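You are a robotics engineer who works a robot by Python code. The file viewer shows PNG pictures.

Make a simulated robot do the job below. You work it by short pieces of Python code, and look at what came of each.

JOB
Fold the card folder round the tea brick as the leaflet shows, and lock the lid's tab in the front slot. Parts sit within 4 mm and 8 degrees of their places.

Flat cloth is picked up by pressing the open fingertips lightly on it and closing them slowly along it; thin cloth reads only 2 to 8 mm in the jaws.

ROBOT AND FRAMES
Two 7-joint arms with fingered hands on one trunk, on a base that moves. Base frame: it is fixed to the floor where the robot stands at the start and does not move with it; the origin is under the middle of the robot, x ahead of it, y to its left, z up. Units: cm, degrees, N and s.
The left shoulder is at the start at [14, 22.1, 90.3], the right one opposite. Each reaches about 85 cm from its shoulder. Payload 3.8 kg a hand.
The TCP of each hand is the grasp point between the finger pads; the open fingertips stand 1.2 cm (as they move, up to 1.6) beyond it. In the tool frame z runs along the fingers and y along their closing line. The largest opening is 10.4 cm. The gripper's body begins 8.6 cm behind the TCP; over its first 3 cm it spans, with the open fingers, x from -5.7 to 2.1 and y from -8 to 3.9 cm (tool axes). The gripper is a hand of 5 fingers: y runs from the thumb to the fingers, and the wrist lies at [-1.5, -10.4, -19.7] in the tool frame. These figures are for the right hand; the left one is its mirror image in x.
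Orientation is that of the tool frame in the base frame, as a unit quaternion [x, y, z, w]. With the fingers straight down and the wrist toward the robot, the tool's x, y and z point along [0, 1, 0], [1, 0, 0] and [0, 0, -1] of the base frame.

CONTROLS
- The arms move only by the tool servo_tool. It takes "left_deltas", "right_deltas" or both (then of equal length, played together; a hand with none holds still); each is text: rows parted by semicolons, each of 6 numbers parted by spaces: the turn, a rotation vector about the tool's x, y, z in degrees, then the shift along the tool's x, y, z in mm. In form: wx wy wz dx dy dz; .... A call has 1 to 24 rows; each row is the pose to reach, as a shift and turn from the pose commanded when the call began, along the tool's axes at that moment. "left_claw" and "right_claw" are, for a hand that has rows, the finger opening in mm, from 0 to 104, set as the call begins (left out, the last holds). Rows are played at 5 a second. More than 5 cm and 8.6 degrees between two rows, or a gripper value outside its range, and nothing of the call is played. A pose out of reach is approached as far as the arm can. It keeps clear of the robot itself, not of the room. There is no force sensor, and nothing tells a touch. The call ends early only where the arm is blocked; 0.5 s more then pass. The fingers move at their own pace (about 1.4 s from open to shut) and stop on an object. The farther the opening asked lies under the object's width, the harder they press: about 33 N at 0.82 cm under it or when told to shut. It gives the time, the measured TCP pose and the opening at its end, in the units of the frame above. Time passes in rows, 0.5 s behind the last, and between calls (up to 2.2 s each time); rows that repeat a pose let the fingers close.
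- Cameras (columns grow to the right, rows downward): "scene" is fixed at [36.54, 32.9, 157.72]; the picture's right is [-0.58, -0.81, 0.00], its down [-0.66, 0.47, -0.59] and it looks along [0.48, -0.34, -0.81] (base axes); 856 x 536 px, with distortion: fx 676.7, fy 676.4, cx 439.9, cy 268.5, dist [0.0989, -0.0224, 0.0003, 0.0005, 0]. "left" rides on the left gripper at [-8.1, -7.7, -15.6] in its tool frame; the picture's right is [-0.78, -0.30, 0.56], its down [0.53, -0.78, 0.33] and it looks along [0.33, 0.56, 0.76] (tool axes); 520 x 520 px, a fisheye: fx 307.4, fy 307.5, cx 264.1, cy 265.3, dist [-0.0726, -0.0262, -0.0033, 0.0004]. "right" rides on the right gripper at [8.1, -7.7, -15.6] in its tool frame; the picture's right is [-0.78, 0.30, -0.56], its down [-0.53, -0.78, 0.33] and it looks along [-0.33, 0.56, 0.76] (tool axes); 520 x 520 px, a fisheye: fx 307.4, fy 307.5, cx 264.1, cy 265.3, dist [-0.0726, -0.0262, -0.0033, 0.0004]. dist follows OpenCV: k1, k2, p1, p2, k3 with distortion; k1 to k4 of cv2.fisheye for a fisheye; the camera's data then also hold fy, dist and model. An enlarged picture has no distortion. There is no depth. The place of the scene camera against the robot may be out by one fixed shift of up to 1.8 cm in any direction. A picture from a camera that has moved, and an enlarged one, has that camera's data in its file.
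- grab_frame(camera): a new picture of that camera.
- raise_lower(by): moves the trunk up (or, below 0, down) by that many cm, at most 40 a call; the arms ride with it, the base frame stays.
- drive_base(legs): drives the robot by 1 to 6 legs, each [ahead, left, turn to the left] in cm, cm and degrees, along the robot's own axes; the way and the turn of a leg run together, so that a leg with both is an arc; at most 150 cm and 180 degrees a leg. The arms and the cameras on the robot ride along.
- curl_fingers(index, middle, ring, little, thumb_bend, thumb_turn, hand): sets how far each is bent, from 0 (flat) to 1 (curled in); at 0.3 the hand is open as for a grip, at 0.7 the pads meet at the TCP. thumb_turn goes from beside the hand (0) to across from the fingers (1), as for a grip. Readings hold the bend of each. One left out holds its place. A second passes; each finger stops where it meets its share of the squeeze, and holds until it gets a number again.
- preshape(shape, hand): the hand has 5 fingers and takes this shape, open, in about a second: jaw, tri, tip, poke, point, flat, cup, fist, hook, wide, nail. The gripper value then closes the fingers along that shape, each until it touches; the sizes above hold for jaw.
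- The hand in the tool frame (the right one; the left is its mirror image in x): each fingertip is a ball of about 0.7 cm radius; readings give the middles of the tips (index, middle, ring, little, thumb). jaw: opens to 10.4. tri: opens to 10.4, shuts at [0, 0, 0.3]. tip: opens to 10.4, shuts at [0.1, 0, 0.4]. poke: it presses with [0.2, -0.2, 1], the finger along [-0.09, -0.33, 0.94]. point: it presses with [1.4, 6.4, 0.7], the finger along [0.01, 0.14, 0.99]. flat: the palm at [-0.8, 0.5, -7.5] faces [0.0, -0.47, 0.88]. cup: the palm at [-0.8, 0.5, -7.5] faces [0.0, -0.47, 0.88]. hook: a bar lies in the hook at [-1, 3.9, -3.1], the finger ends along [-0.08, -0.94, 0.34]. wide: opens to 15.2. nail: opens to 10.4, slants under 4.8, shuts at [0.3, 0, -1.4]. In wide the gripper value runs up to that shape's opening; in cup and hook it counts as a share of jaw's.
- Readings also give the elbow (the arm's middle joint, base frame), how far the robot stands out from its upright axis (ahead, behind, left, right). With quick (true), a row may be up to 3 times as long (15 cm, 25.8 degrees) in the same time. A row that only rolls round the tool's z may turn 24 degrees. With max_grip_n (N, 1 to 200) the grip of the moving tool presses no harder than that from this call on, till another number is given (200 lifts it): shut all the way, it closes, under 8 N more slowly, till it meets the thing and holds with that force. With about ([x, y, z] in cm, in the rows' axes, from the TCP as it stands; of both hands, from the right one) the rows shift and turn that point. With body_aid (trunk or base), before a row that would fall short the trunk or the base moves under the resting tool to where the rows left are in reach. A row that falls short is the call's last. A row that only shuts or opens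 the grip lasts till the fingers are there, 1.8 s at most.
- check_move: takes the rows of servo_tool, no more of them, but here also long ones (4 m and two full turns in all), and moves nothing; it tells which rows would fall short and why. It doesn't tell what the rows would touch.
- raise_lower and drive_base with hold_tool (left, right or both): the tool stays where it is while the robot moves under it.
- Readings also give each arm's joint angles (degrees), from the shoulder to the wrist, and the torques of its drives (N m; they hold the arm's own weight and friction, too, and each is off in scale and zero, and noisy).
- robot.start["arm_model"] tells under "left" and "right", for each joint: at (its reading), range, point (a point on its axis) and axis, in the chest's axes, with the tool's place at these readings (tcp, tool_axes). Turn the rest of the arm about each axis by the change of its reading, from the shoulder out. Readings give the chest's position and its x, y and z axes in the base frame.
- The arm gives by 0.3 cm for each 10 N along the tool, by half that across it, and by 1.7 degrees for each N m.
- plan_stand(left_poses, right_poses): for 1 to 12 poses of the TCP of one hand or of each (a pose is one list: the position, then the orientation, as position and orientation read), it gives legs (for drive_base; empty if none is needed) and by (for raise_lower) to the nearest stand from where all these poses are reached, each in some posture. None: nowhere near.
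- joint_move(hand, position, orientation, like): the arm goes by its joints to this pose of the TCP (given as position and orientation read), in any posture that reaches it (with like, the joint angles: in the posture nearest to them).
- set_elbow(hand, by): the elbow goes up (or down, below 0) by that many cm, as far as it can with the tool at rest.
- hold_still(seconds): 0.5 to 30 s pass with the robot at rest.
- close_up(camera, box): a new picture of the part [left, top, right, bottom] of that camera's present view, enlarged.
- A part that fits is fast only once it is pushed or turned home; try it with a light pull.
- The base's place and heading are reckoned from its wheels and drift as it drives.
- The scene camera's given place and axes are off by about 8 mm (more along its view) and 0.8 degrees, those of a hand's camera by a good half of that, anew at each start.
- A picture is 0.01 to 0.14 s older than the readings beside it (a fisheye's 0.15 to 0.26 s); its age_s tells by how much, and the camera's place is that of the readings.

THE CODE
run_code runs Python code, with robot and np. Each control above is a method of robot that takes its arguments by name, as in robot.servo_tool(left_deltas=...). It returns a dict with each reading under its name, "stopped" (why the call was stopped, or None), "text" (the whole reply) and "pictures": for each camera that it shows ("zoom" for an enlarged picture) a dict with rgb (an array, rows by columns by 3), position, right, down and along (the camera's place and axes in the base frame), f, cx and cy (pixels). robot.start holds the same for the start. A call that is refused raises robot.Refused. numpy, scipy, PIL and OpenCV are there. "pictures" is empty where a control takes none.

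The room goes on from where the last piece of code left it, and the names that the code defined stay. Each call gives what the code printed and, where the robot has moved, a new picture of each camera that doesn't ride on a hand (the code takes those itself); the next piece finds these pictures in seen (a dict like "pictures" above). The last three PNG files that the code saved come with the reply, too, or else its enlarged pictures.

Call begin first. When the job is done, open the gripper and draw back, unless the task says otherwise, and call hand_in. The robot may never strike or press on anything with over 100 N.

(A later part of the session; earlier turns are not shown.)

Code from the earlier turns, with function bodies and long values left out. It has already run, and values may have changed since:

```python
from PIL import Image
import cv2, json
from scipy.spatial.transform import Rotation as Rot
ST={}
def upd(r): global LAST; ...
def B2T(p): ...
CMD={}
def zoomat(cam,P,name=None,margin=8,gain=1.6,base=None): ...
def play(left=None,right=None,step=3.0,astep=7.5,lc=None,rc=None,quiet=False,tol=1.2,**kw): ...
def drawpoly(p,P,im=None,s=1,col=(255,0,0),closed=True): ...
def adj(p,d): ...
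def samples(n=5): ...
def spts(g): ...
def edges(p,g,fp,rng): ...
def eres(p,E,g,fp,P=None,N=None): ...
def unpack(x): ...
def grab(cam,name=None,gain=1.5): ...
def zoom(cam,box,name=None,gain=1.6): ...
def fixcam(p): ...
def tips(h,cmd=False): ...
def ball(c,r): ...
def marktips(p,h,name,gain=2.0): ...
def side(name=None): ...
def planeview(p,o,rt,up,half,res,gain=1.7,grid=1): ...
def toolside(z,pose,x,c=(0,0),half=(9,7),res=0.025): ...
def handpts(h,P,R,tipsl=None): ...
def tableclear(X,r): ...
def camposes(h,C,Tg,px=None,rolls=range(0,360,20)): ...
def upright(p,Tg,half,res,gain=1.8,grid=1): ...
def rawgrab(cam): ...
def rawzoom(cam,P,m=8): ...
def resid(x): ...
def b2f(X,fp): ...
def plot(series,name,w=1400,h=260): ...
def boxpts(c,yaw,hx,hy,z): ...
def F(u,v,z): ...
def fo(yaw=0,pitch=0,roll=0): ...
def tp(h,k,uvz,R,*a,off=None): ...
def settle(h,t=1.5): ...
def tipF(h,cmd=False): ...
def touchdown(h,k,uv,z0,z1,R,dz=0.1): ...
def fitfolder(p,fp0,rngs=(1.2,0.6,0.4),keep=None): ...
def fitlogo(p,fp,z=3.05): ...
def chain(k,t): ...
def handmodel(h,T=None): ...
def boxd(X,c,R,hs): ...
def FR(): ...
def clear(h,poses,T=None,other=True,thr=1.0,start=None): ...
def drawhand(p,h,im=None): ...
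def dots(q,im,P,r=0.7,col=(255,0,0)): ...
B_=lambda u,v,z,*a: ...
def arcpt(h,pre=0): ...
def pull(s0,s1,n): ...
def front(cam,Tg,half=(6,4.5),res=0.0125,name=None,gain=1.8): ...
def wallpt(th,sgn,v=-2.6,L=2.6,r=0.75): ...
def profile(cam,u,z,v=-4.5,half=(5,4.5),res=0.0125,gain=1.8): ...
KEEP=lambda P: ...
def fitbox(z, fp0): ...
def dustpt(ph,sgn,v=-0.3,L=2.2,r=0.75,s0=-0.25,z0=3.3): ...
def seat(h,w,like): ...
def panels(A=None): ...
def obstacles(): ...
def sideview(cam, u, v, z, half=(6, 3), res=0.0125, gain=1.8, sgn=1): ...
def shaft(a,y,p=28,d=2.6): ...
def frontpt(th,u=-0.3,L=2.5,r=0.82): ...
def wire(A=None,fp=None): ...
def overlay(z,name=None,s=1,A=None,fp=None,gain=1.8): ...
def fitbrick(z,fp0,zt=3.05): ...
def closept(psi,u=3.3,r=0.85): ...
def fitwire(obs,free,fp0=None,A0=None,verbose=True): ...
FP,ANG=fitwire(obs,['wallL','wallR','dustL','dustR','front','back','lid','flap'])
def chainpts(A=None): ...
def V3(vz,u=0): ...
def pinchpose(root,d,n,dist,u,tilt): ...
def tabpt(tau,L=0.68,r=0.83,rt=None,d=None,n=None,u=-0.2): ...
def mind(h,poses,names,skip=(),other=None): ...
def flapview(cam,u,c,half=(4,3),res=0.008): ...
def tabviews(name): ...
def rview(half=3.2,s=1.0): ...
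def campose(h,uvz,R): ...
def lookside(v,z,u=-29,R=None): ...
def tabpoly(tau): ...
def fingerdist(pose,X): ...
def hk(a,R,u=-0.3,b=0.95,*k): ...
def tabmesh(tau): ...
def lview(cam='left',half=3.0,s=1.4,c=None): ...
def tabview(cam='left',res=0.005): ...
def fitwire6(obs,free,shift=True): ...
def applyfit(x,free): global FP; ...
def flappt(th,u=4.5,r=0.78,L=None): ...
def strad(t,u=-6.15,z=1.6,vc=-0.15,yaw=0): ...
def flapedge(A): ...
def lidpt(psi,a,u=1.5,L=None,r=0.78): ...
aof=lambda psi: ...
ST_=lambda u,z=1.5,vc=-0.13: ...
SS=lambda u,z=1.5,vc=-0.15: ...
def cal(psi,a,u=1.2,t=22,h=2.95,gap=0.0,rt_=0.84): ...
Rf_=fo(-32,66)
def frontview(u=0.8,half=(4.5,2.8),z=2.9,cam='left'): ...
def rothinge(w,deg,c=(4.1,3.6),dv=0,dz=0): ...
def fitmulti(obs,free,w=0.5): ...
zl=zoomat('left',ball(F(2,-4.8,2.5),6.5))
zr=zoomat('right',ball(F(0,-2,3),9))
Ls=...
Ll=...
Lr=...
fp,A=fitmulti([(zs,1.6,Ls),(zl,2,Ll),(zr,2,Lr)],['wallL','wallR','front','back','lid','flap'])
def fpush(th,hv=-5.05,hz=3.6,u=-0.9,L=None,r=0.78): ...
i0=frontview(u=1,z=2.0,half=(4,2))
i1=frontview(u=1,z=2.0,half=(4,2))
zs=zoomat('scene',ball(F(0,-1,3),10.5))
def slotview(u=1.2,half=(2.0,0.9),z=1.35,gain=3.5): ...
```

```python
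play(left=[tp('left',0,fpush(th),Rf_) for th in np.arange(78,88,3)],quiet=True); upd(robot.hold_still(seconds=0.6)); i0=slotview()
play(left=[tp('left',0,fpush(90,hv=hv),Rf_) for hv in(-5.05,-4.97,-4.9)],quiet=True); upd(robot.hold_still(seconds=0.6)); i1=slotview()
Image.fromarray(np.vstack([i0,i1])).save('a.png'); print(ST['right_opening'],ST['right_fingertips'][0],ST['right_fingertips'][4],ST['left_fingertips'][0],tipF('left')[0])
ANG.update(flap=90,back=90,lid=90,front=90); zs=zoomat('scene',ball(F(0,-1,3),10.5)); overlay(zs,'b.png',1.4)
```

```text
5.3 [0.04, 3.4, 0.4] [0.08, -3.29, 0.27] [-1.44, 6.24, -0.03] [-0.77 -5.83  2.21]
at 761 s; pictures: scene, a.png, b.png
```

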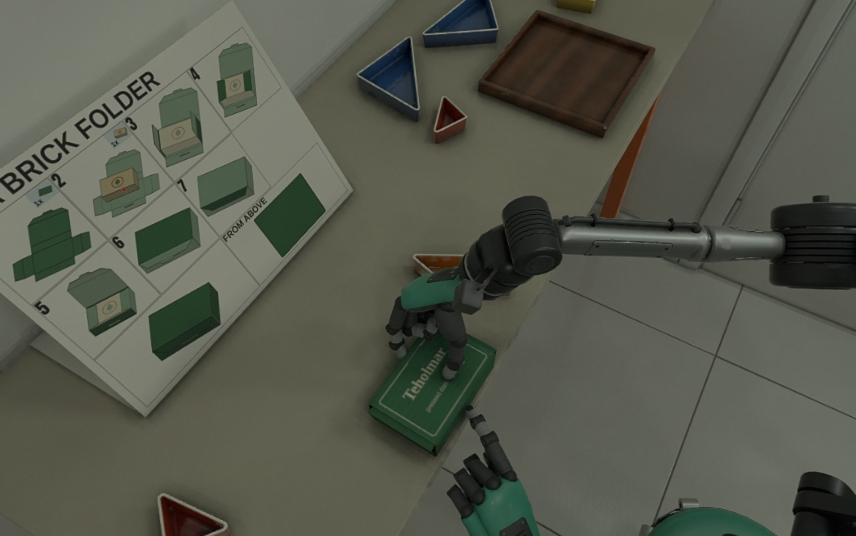

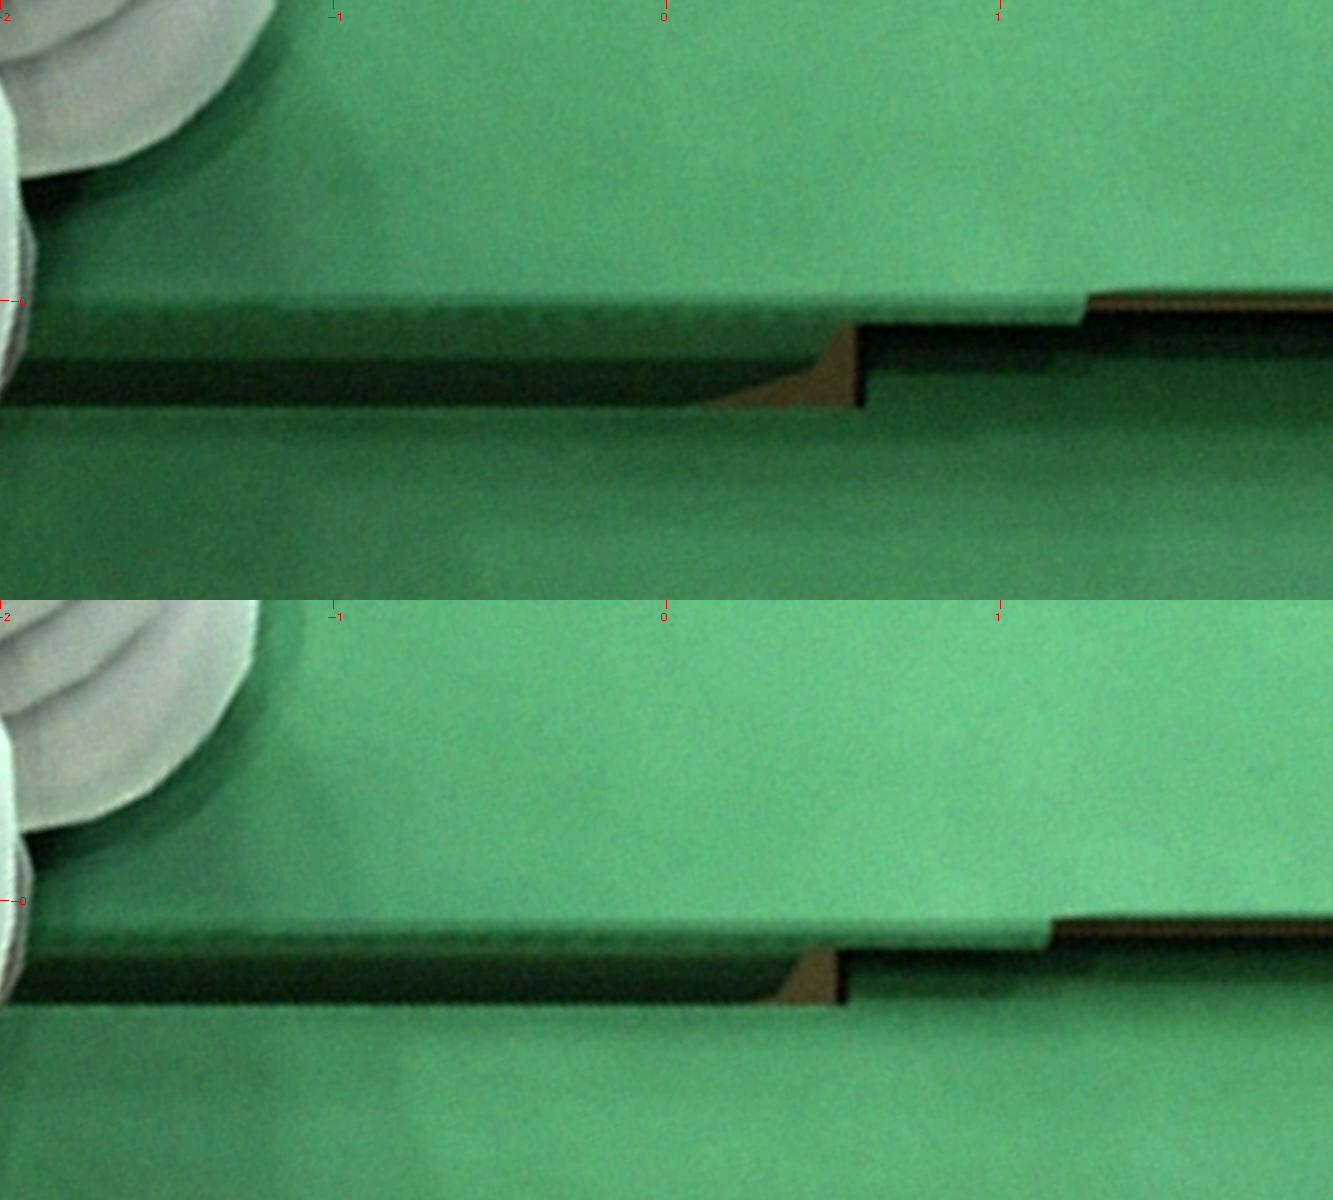

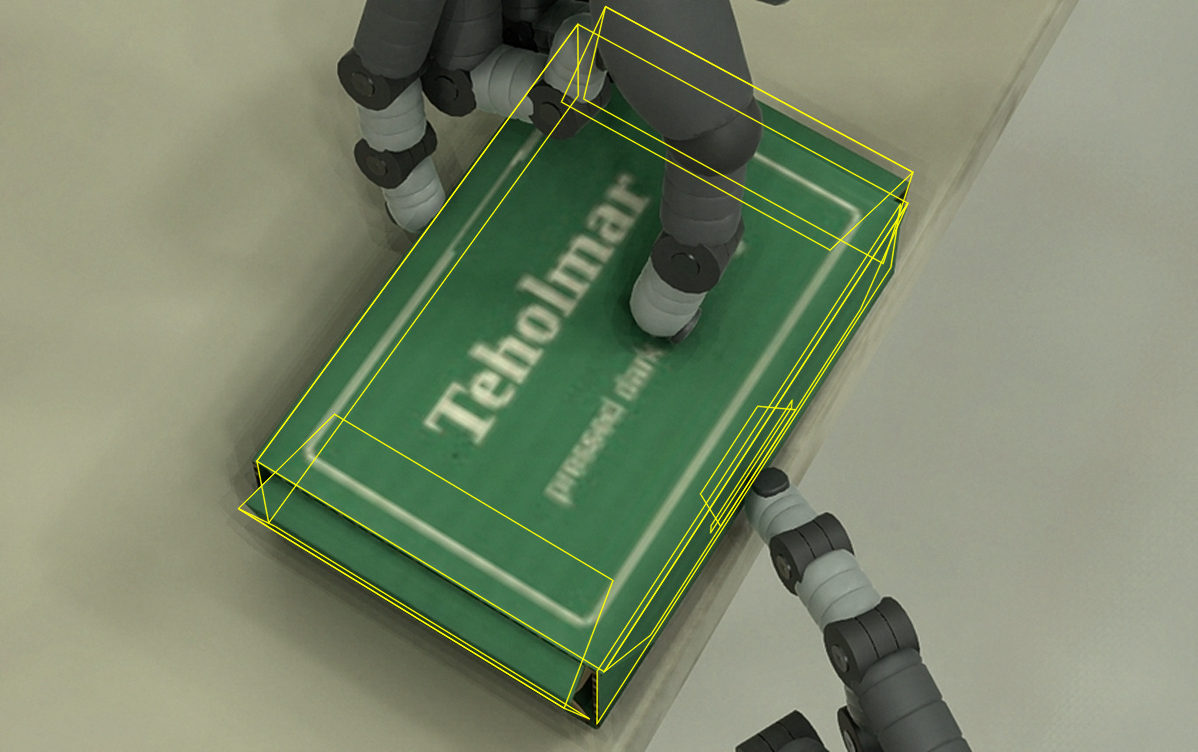

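```python
play(left=[tp('left',0,fpush(90,hv=hv,L=1.6),Rf_) for hv in(-4.82,-4.74,-4.68)],quiet=True); upd(robot.hold_still(seconds=0.8)); i0=slotview()
print(ST['right_opening'],ST['right_fingertips'][0],ST['right_fingertips'][4],ST['left_fingertips'][0],tipF('left')[0])
zs=zoomat('scene',ball(F(0,-1,3),10.5)); o0=overlay(zs,None,1.1)
play(left=[tp('left',0,fpush(90,hv=hv,L=1.6),Rf_) for hv in(-4.85,-5.05,-5.3,-5.6,-6.0,-6.5)],quiet=True); upd(robot.hold_still(seconds=1.0)); i1=slotview()
Image.fromarray(np.vstack([i0,i1])).save('a.png')
zs=zoomat('scene',ball(F(0,-1,3),10.5)); o1=overlay(zs,None,1.1); Image.fromarray(np.vstack([o0,o1])).save('b.png')
```

```text
5.54 [0.05, 3.59, 0.41] [0.01, -3.49, 0.33] [-1.45, 6.3, 0.0] [-0.81 -5.67  2.14]
at 766 s; pictures: scene, a.png, b.png
```

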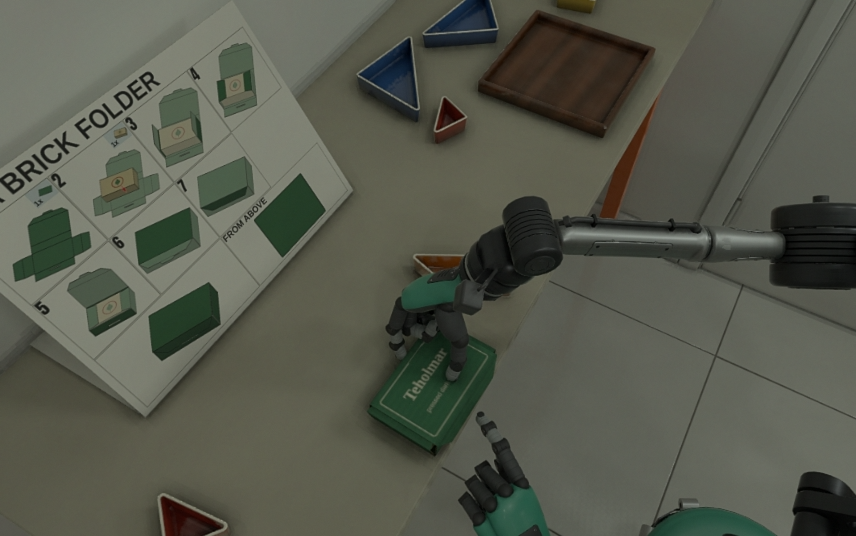

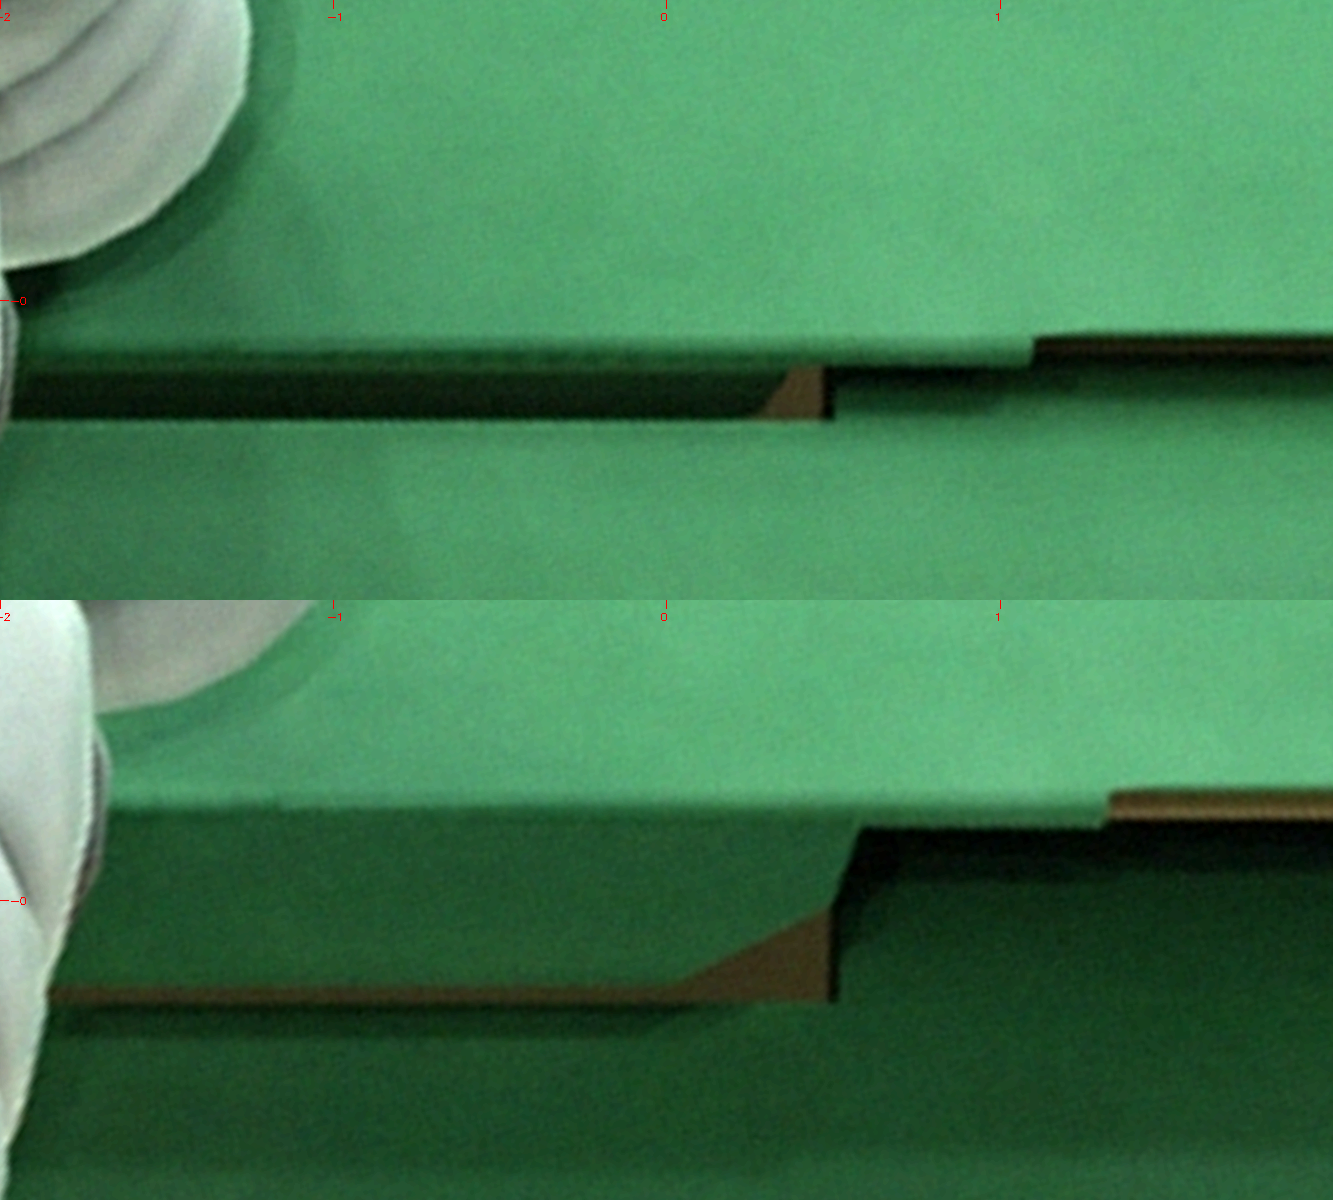

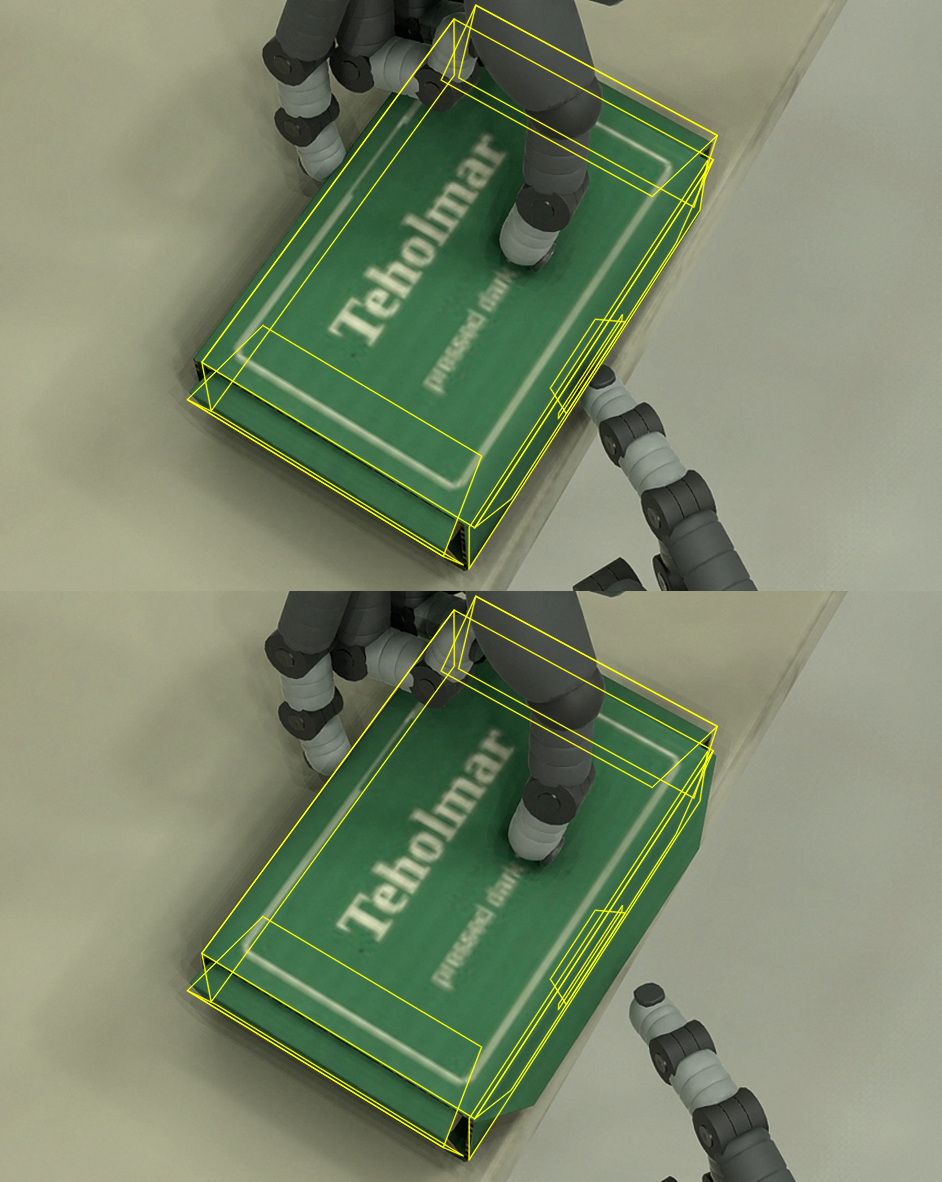

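```python
w0=CMD['right']; w1=(w0[0]+V3([-0.2,0]),w0[1])
play(left=[tp('left',0,fpush(th,hv=-5.0,L=1.85),Rf_,0.3) for th in(55,65,72,78,84,90)],quiet=True); upd(robot.hold_still(seconds=0.5)); i0=slotview()
play(left=[tp('left',0,fpush(90,hv=hv,L=1.85),Rf_) for hv in(-4.9,-4.8,-4.7,-4.6)],right=[w1+(0.05,)],quiet=True); upd(robot.hold_still(seconds=1.0)); i1=slotview()
print(ST['right_opening'],ST['right_fingertips'][0],ST['right_fingertips'][4],ST['left_fingertips'][0],tipF('left')[0])
zs=zoomat('scene',ball(F(0,-1,3),10.5)); o0=overlay(zs,None,1.4)
Image.fromarray(np.vstack([i0,i1])).save('a.png'); Image.fromarray(o0).save('b.png')
```

```text
6.01 [0.05, 3.69, 0.48] [-0.03, -3.69, 0.28] [-1.37, 6.3, 0.06] [-0.94 -5.52  1.79]
at 771 s; pictures: scene, a.png, b.png
```

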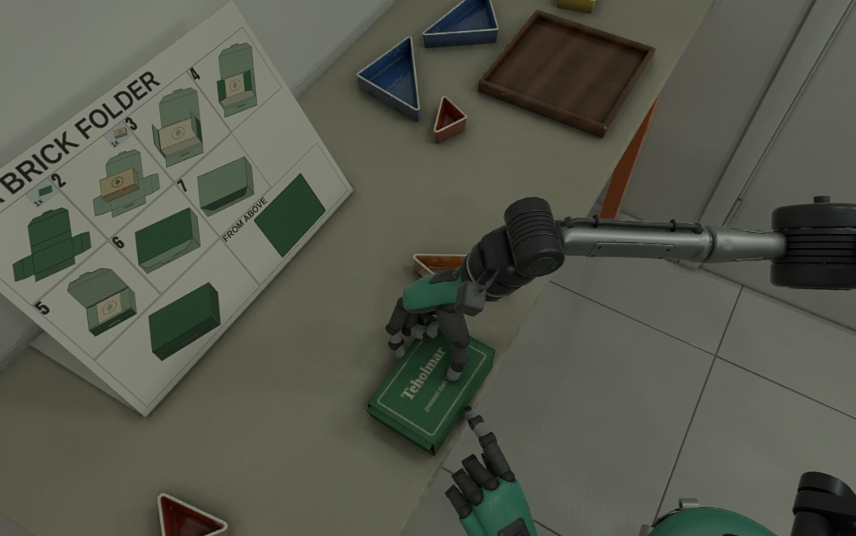

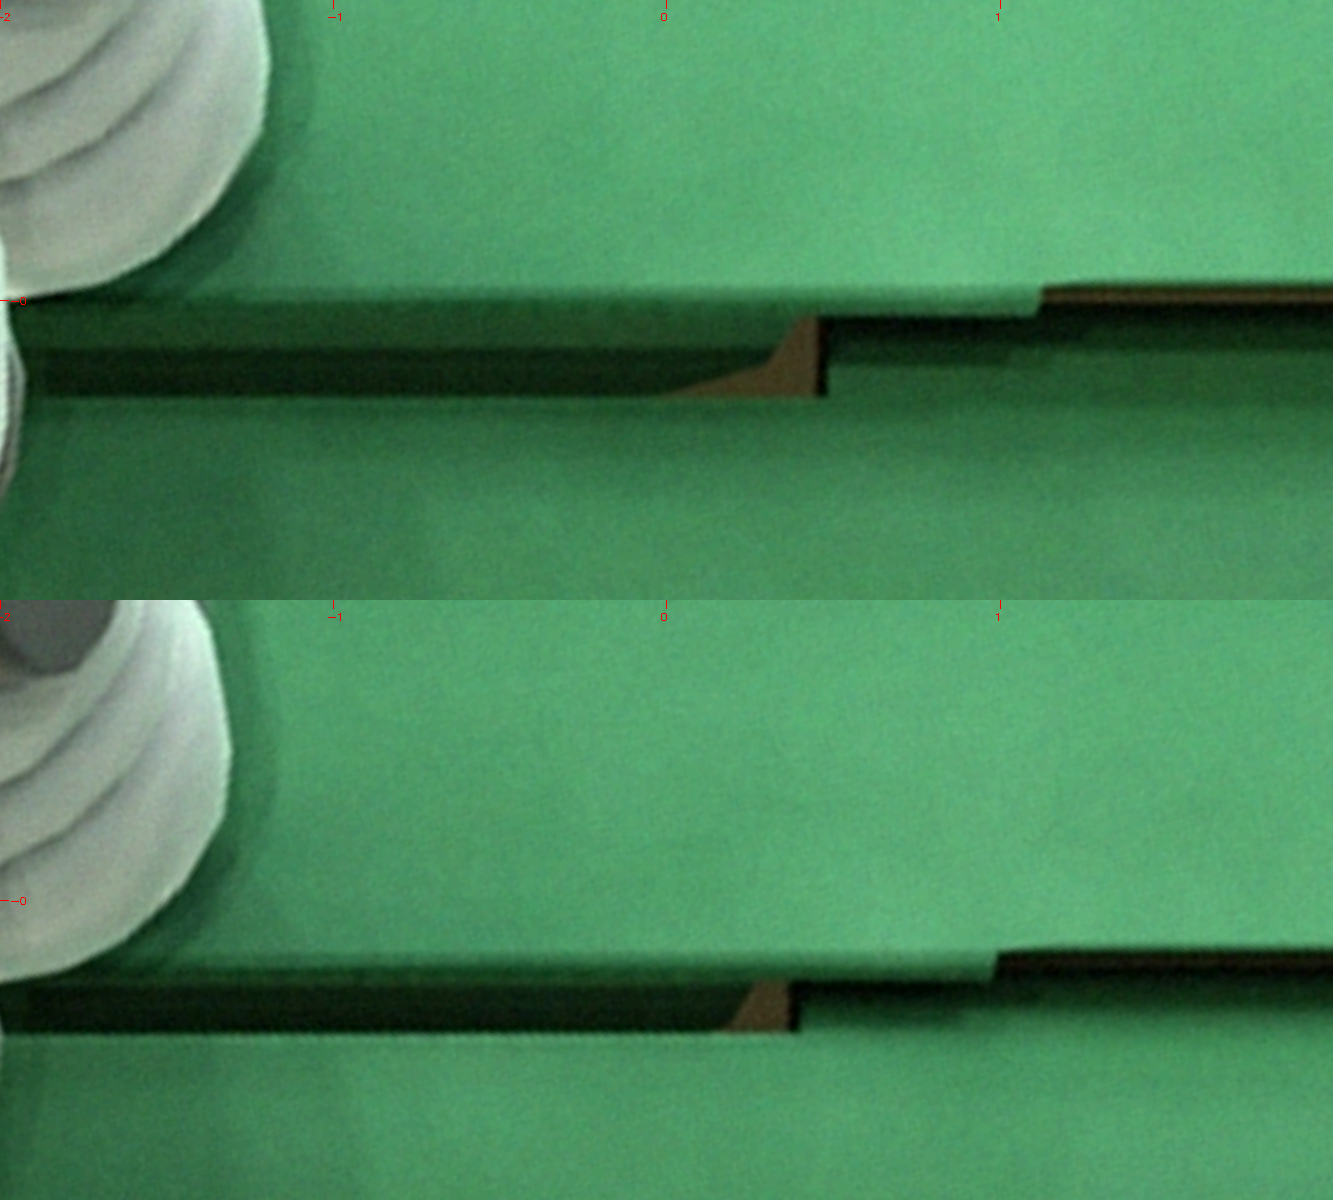

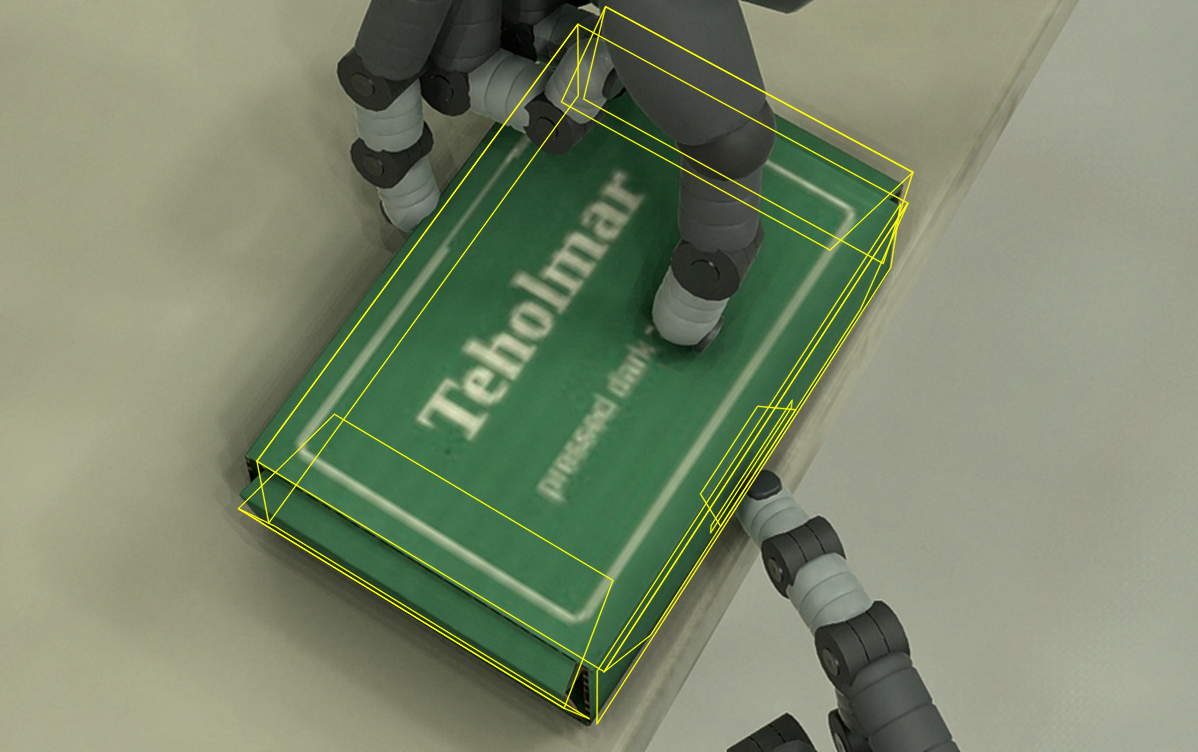

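```python
w0=CMD['right']
play(right=[rothinge(w0,-8*s,c=(5.1,3.3)) for s in np.linspace(0,1,6)[1:]],quiet=True); upd(robot.hold_still(seconds=0.8)); ims=[slotview(half=(2,0.7))]
for hvs in((-4.75,-4.9,-5.0),(-5.15,-5.3,-5.45),(-5.7,-6.0,-6.5)):
    play(left=[tp('left',0,fpush(90,hv=hv,L=1.8),Rf_) for hv in hvs],quiet=True); upd(robot.hold_still(seconds=0.8)); ims.append(slotview(half=(2,0.7)))
Image.fromarray(cv2.resize(np.vstack(ims),None,fx=0.7,fy=0.7)).save('a.png')
zs=zoomat('scene',ball(F(0,-1,3),10.5)); overlay(zs,'b.png',1.4)
```

```text
at 778 s; pictures: scene, a.png, b.png
```

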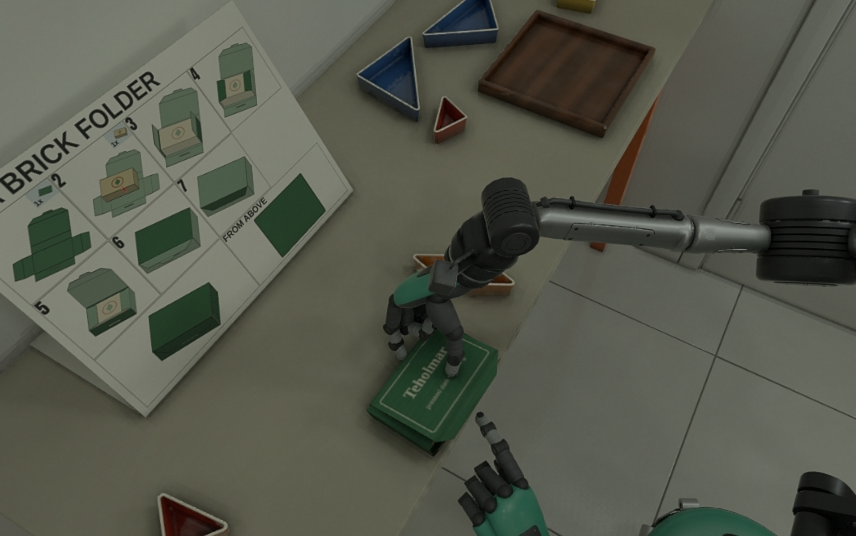

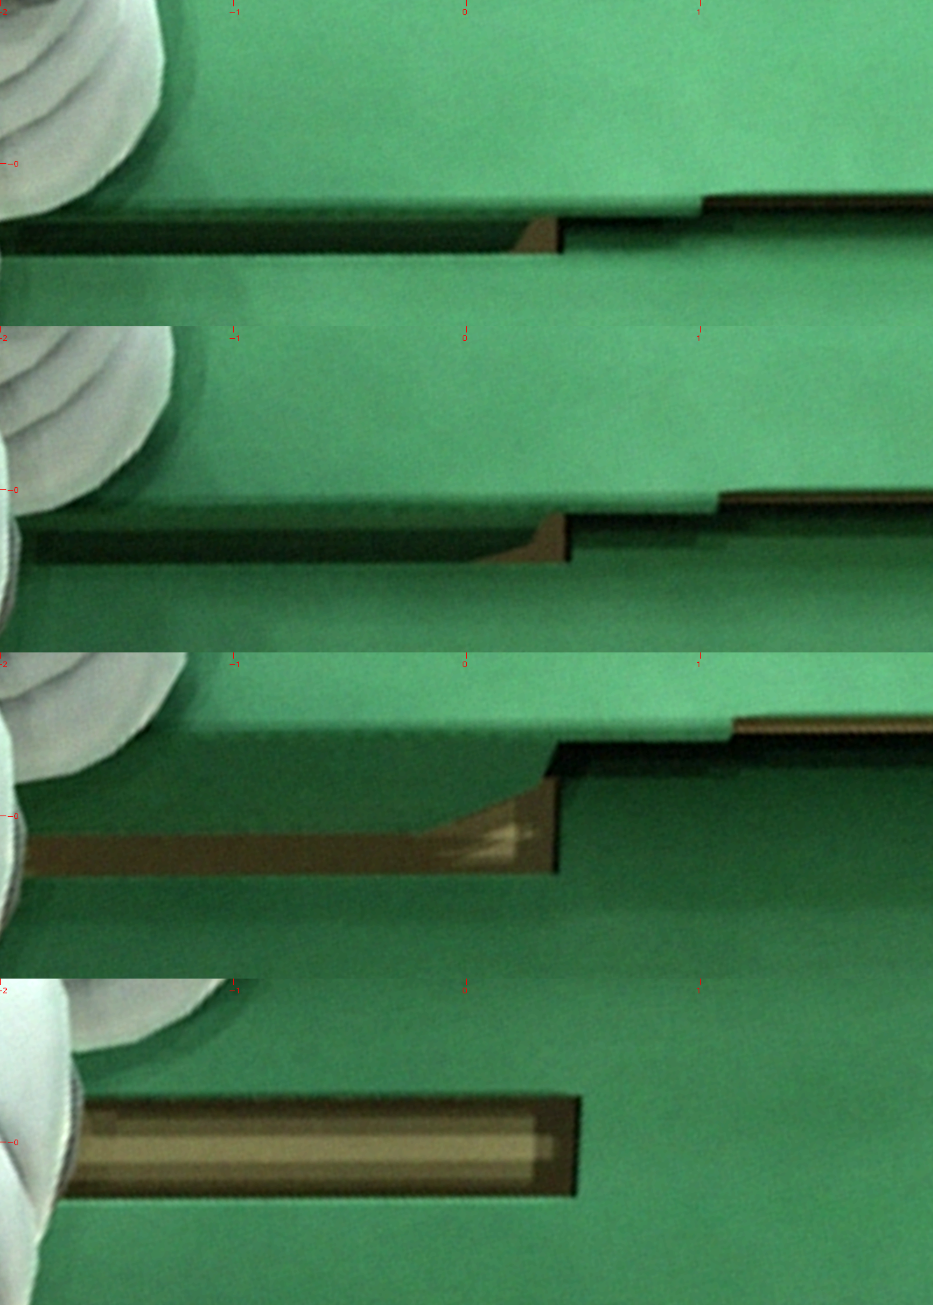

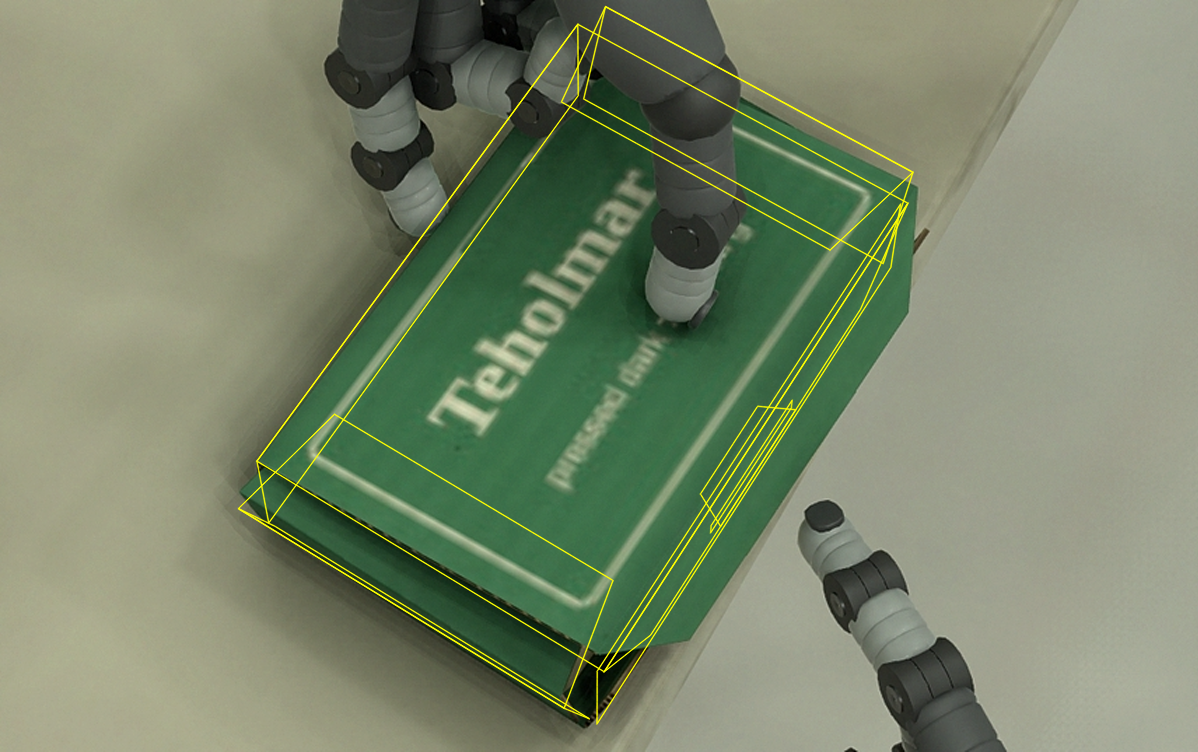

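```python
play(left=[tp('left',0,(-2,-9.5,3),Rf_,1.0)],quiet=True)
w0=CMD['right']
path=[rothinge(w0,-14*s,c=(5.1,3.3),dv=0.9*s) for s in np.linspace(0,1,9)[1:]]
play(right=path); upd(robot.hold_still(seconds=0.6))
zs=zoomat('scene',ball(F(0,-1,3),10.5)); overlay(zs,'b.png',1.4); Image.fromarray(frontview(u=1,z=3.5,half=(6,3.5))).save('a.png')
```

```text
right T [ 68.77 -18.84  83.35] err [-0.16 -0.02 -0.1 ] rot [-0.13 -0.08 -0.08] open 5.85 q [ 66.   2. -38.  49.  46. -83.  37.]
at 782 s; pictures: scene, b.png, a.png
```

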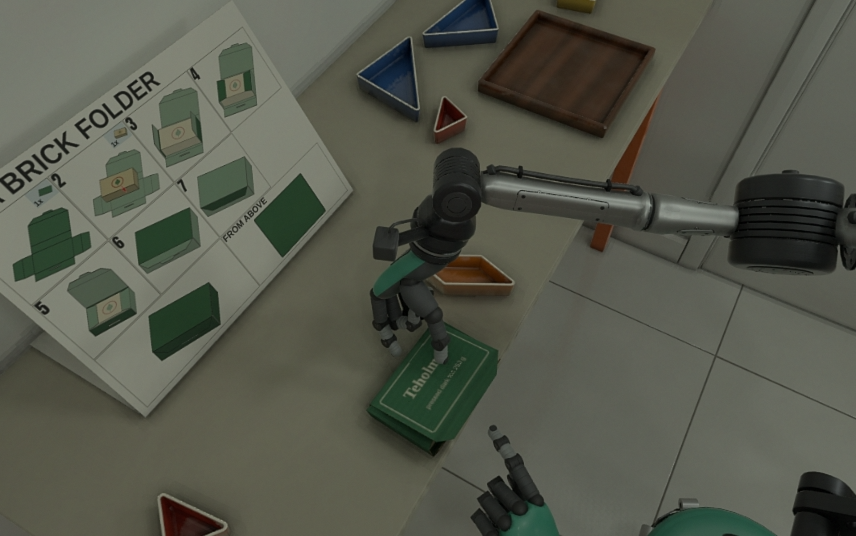

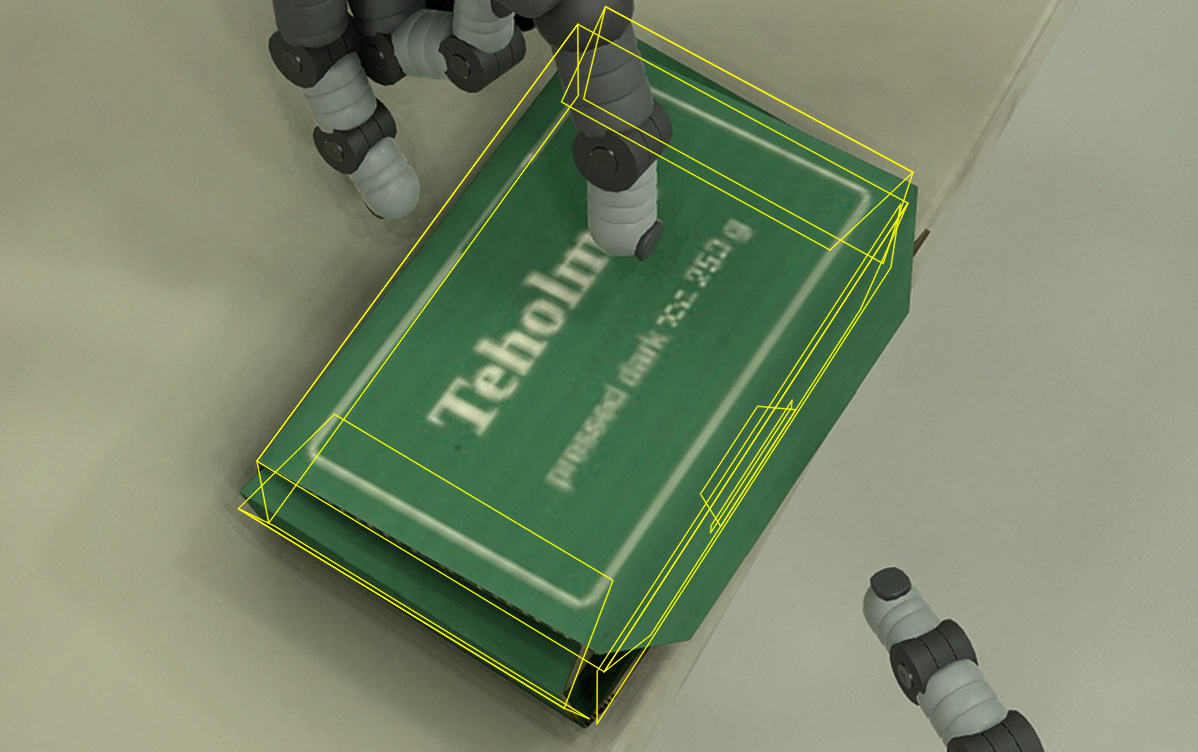

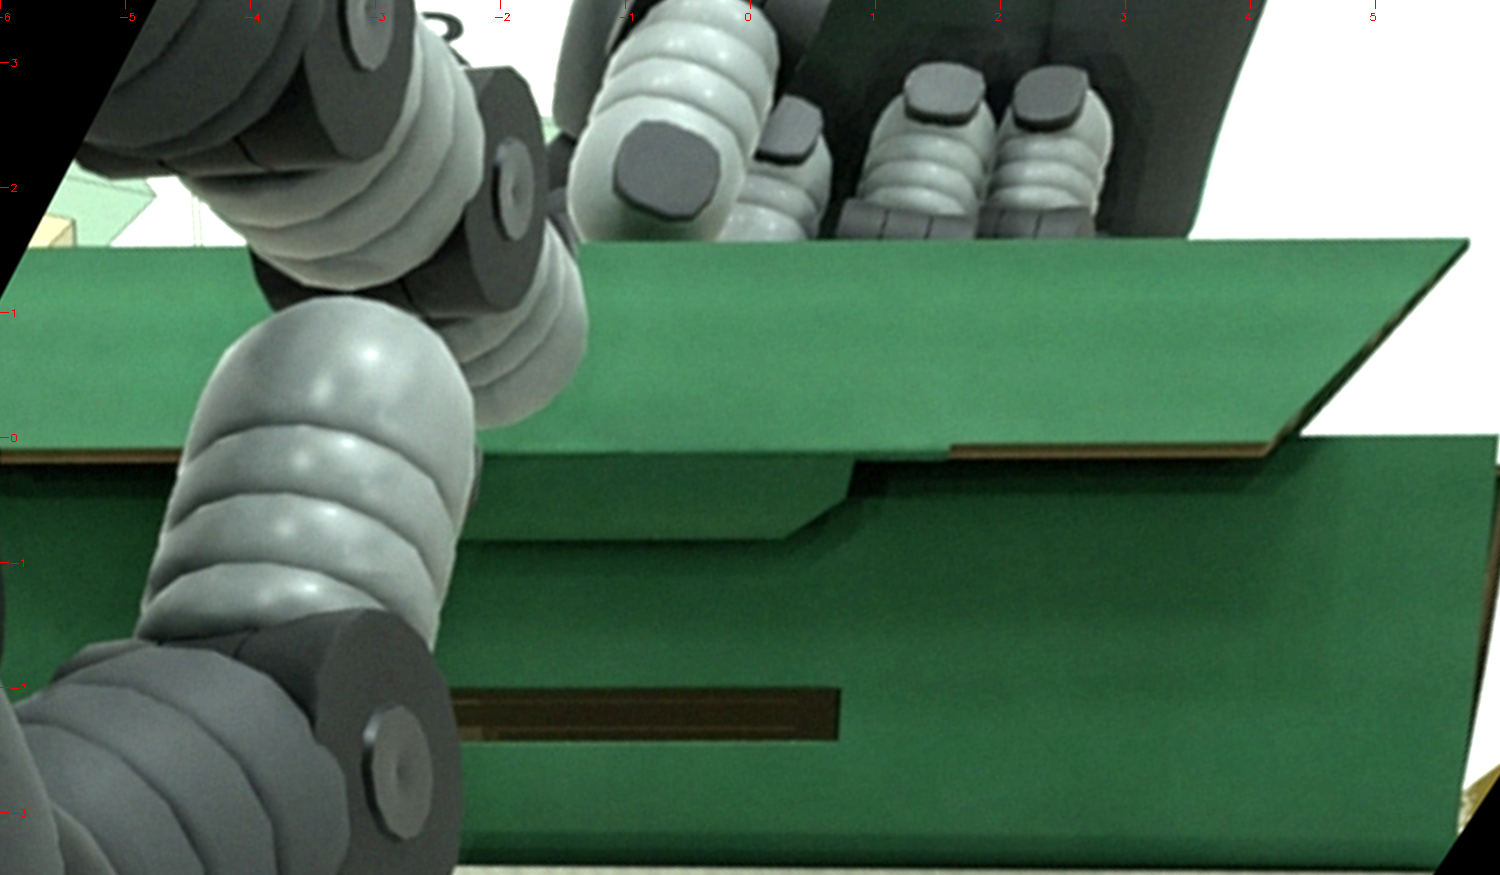

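```python
w0=CMD['right']; RB=Rot.from_rotvec(FR()[:,0]*np.radians(8)).as_matrix()@w0[1]
play(right=[(w0[0]+np.array([0,0,5.]),RB),tp('right',4,(5,-1,18),RB)])
play(left=[tp('left',0,(-3.4,-8.3,1.3),Rf_,1.0),tp('left',0,(-3.2,-6.35,1.2),Rf_,0.5)],quiet=True)
play(left=[tp('left',0,(-3.2,-6.35-0.1*s,1.2+2.0*s),Rf_) for s in np.linspace(0,1,11)[1:]],quiet=True); upd(robot.hold_still(seconds=1.0))
zs=zoomat('scene',ball(F(0,-1,4),11)); overlay(zs,'b.png',1.4); Image.fromarray(np.clip(grab('left')['rgb']*1.8,0,255).astype(np.uint8)).save('a.png')
```

```text
right T [ 68.25 -22.67  94.66] err [-0.02 -0.09 -0.05] rot [-0.02 -0.32 -0.21] open 5.85 q [ 68.  13. -38.  72.  50. -92.  45.]
at 789 s; pictures: scene, b.png, a.png
```

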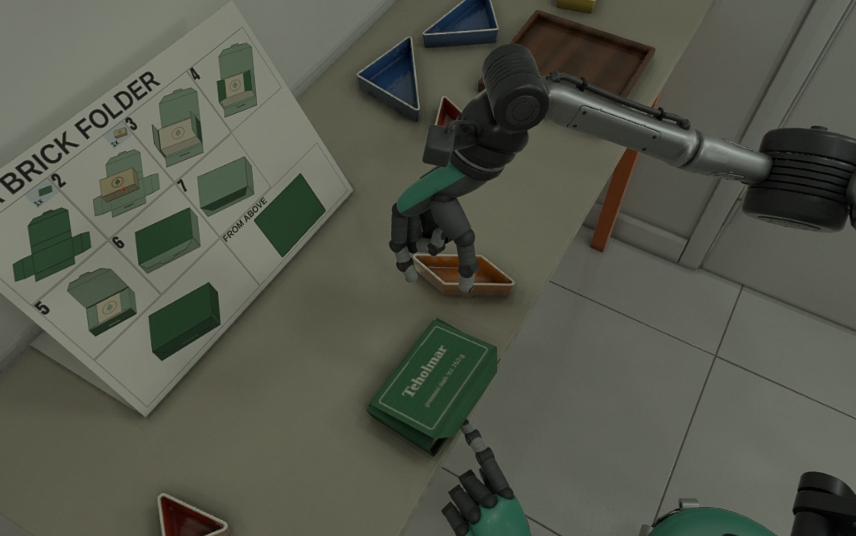

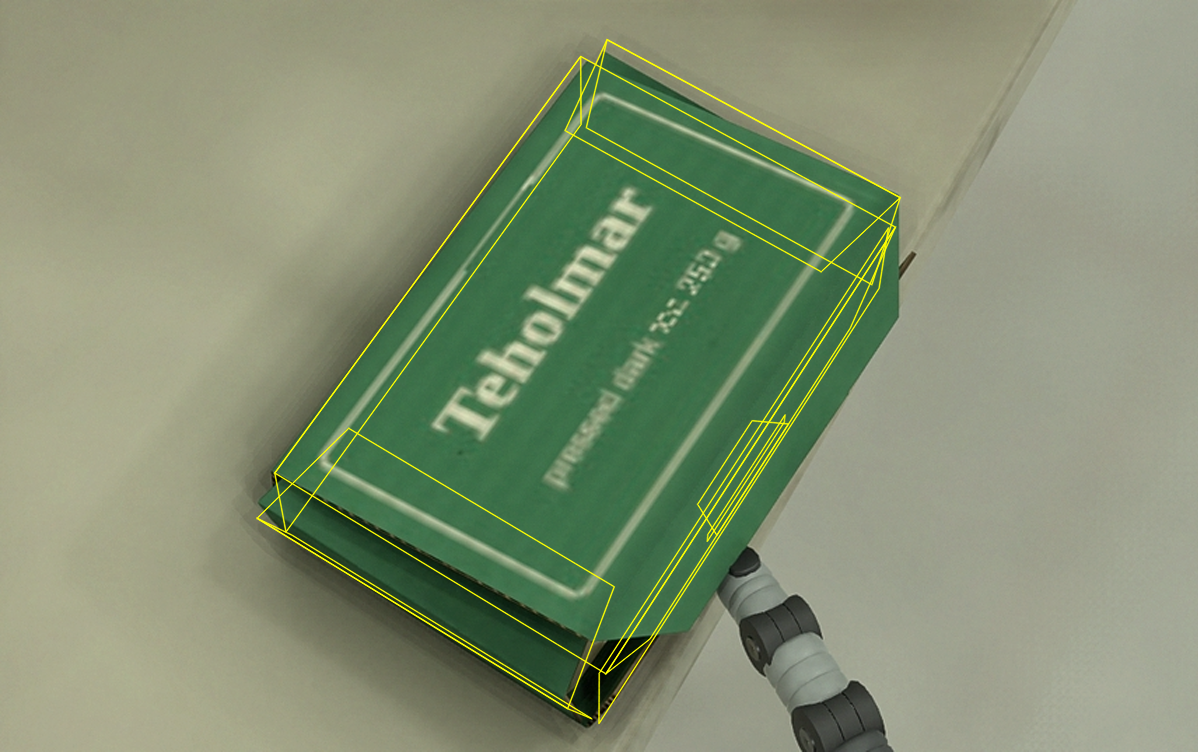

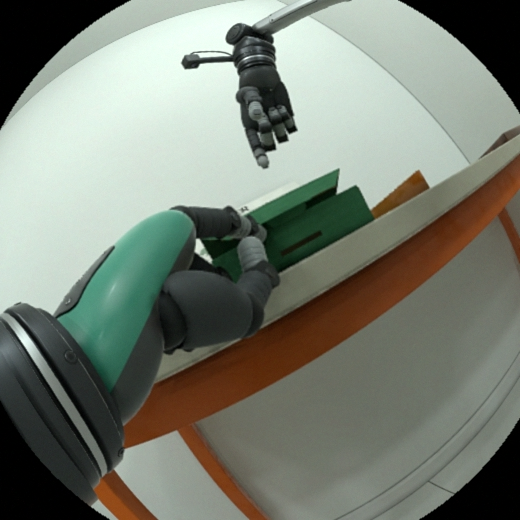

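```python
play(left=[tp('left',0,(-3.2,-6.45+0.1*s,3.2+1.2*s),Rf_) for s in np.linspace(0,1,7)[1:]],quiet=True); upd(robot.hold_still(seconds=1.0))
zs=zoomat('scene',ball(F(0,-1,4),11)); overlay(zs,'b.png',1.4); Image.fromarray(np.clip(grab('left')['rgb']*1.8,0,255).astype(np.uint8)).save('a.png')
```

```text
at 791 s; pictures: scene, b.png, a.png
```

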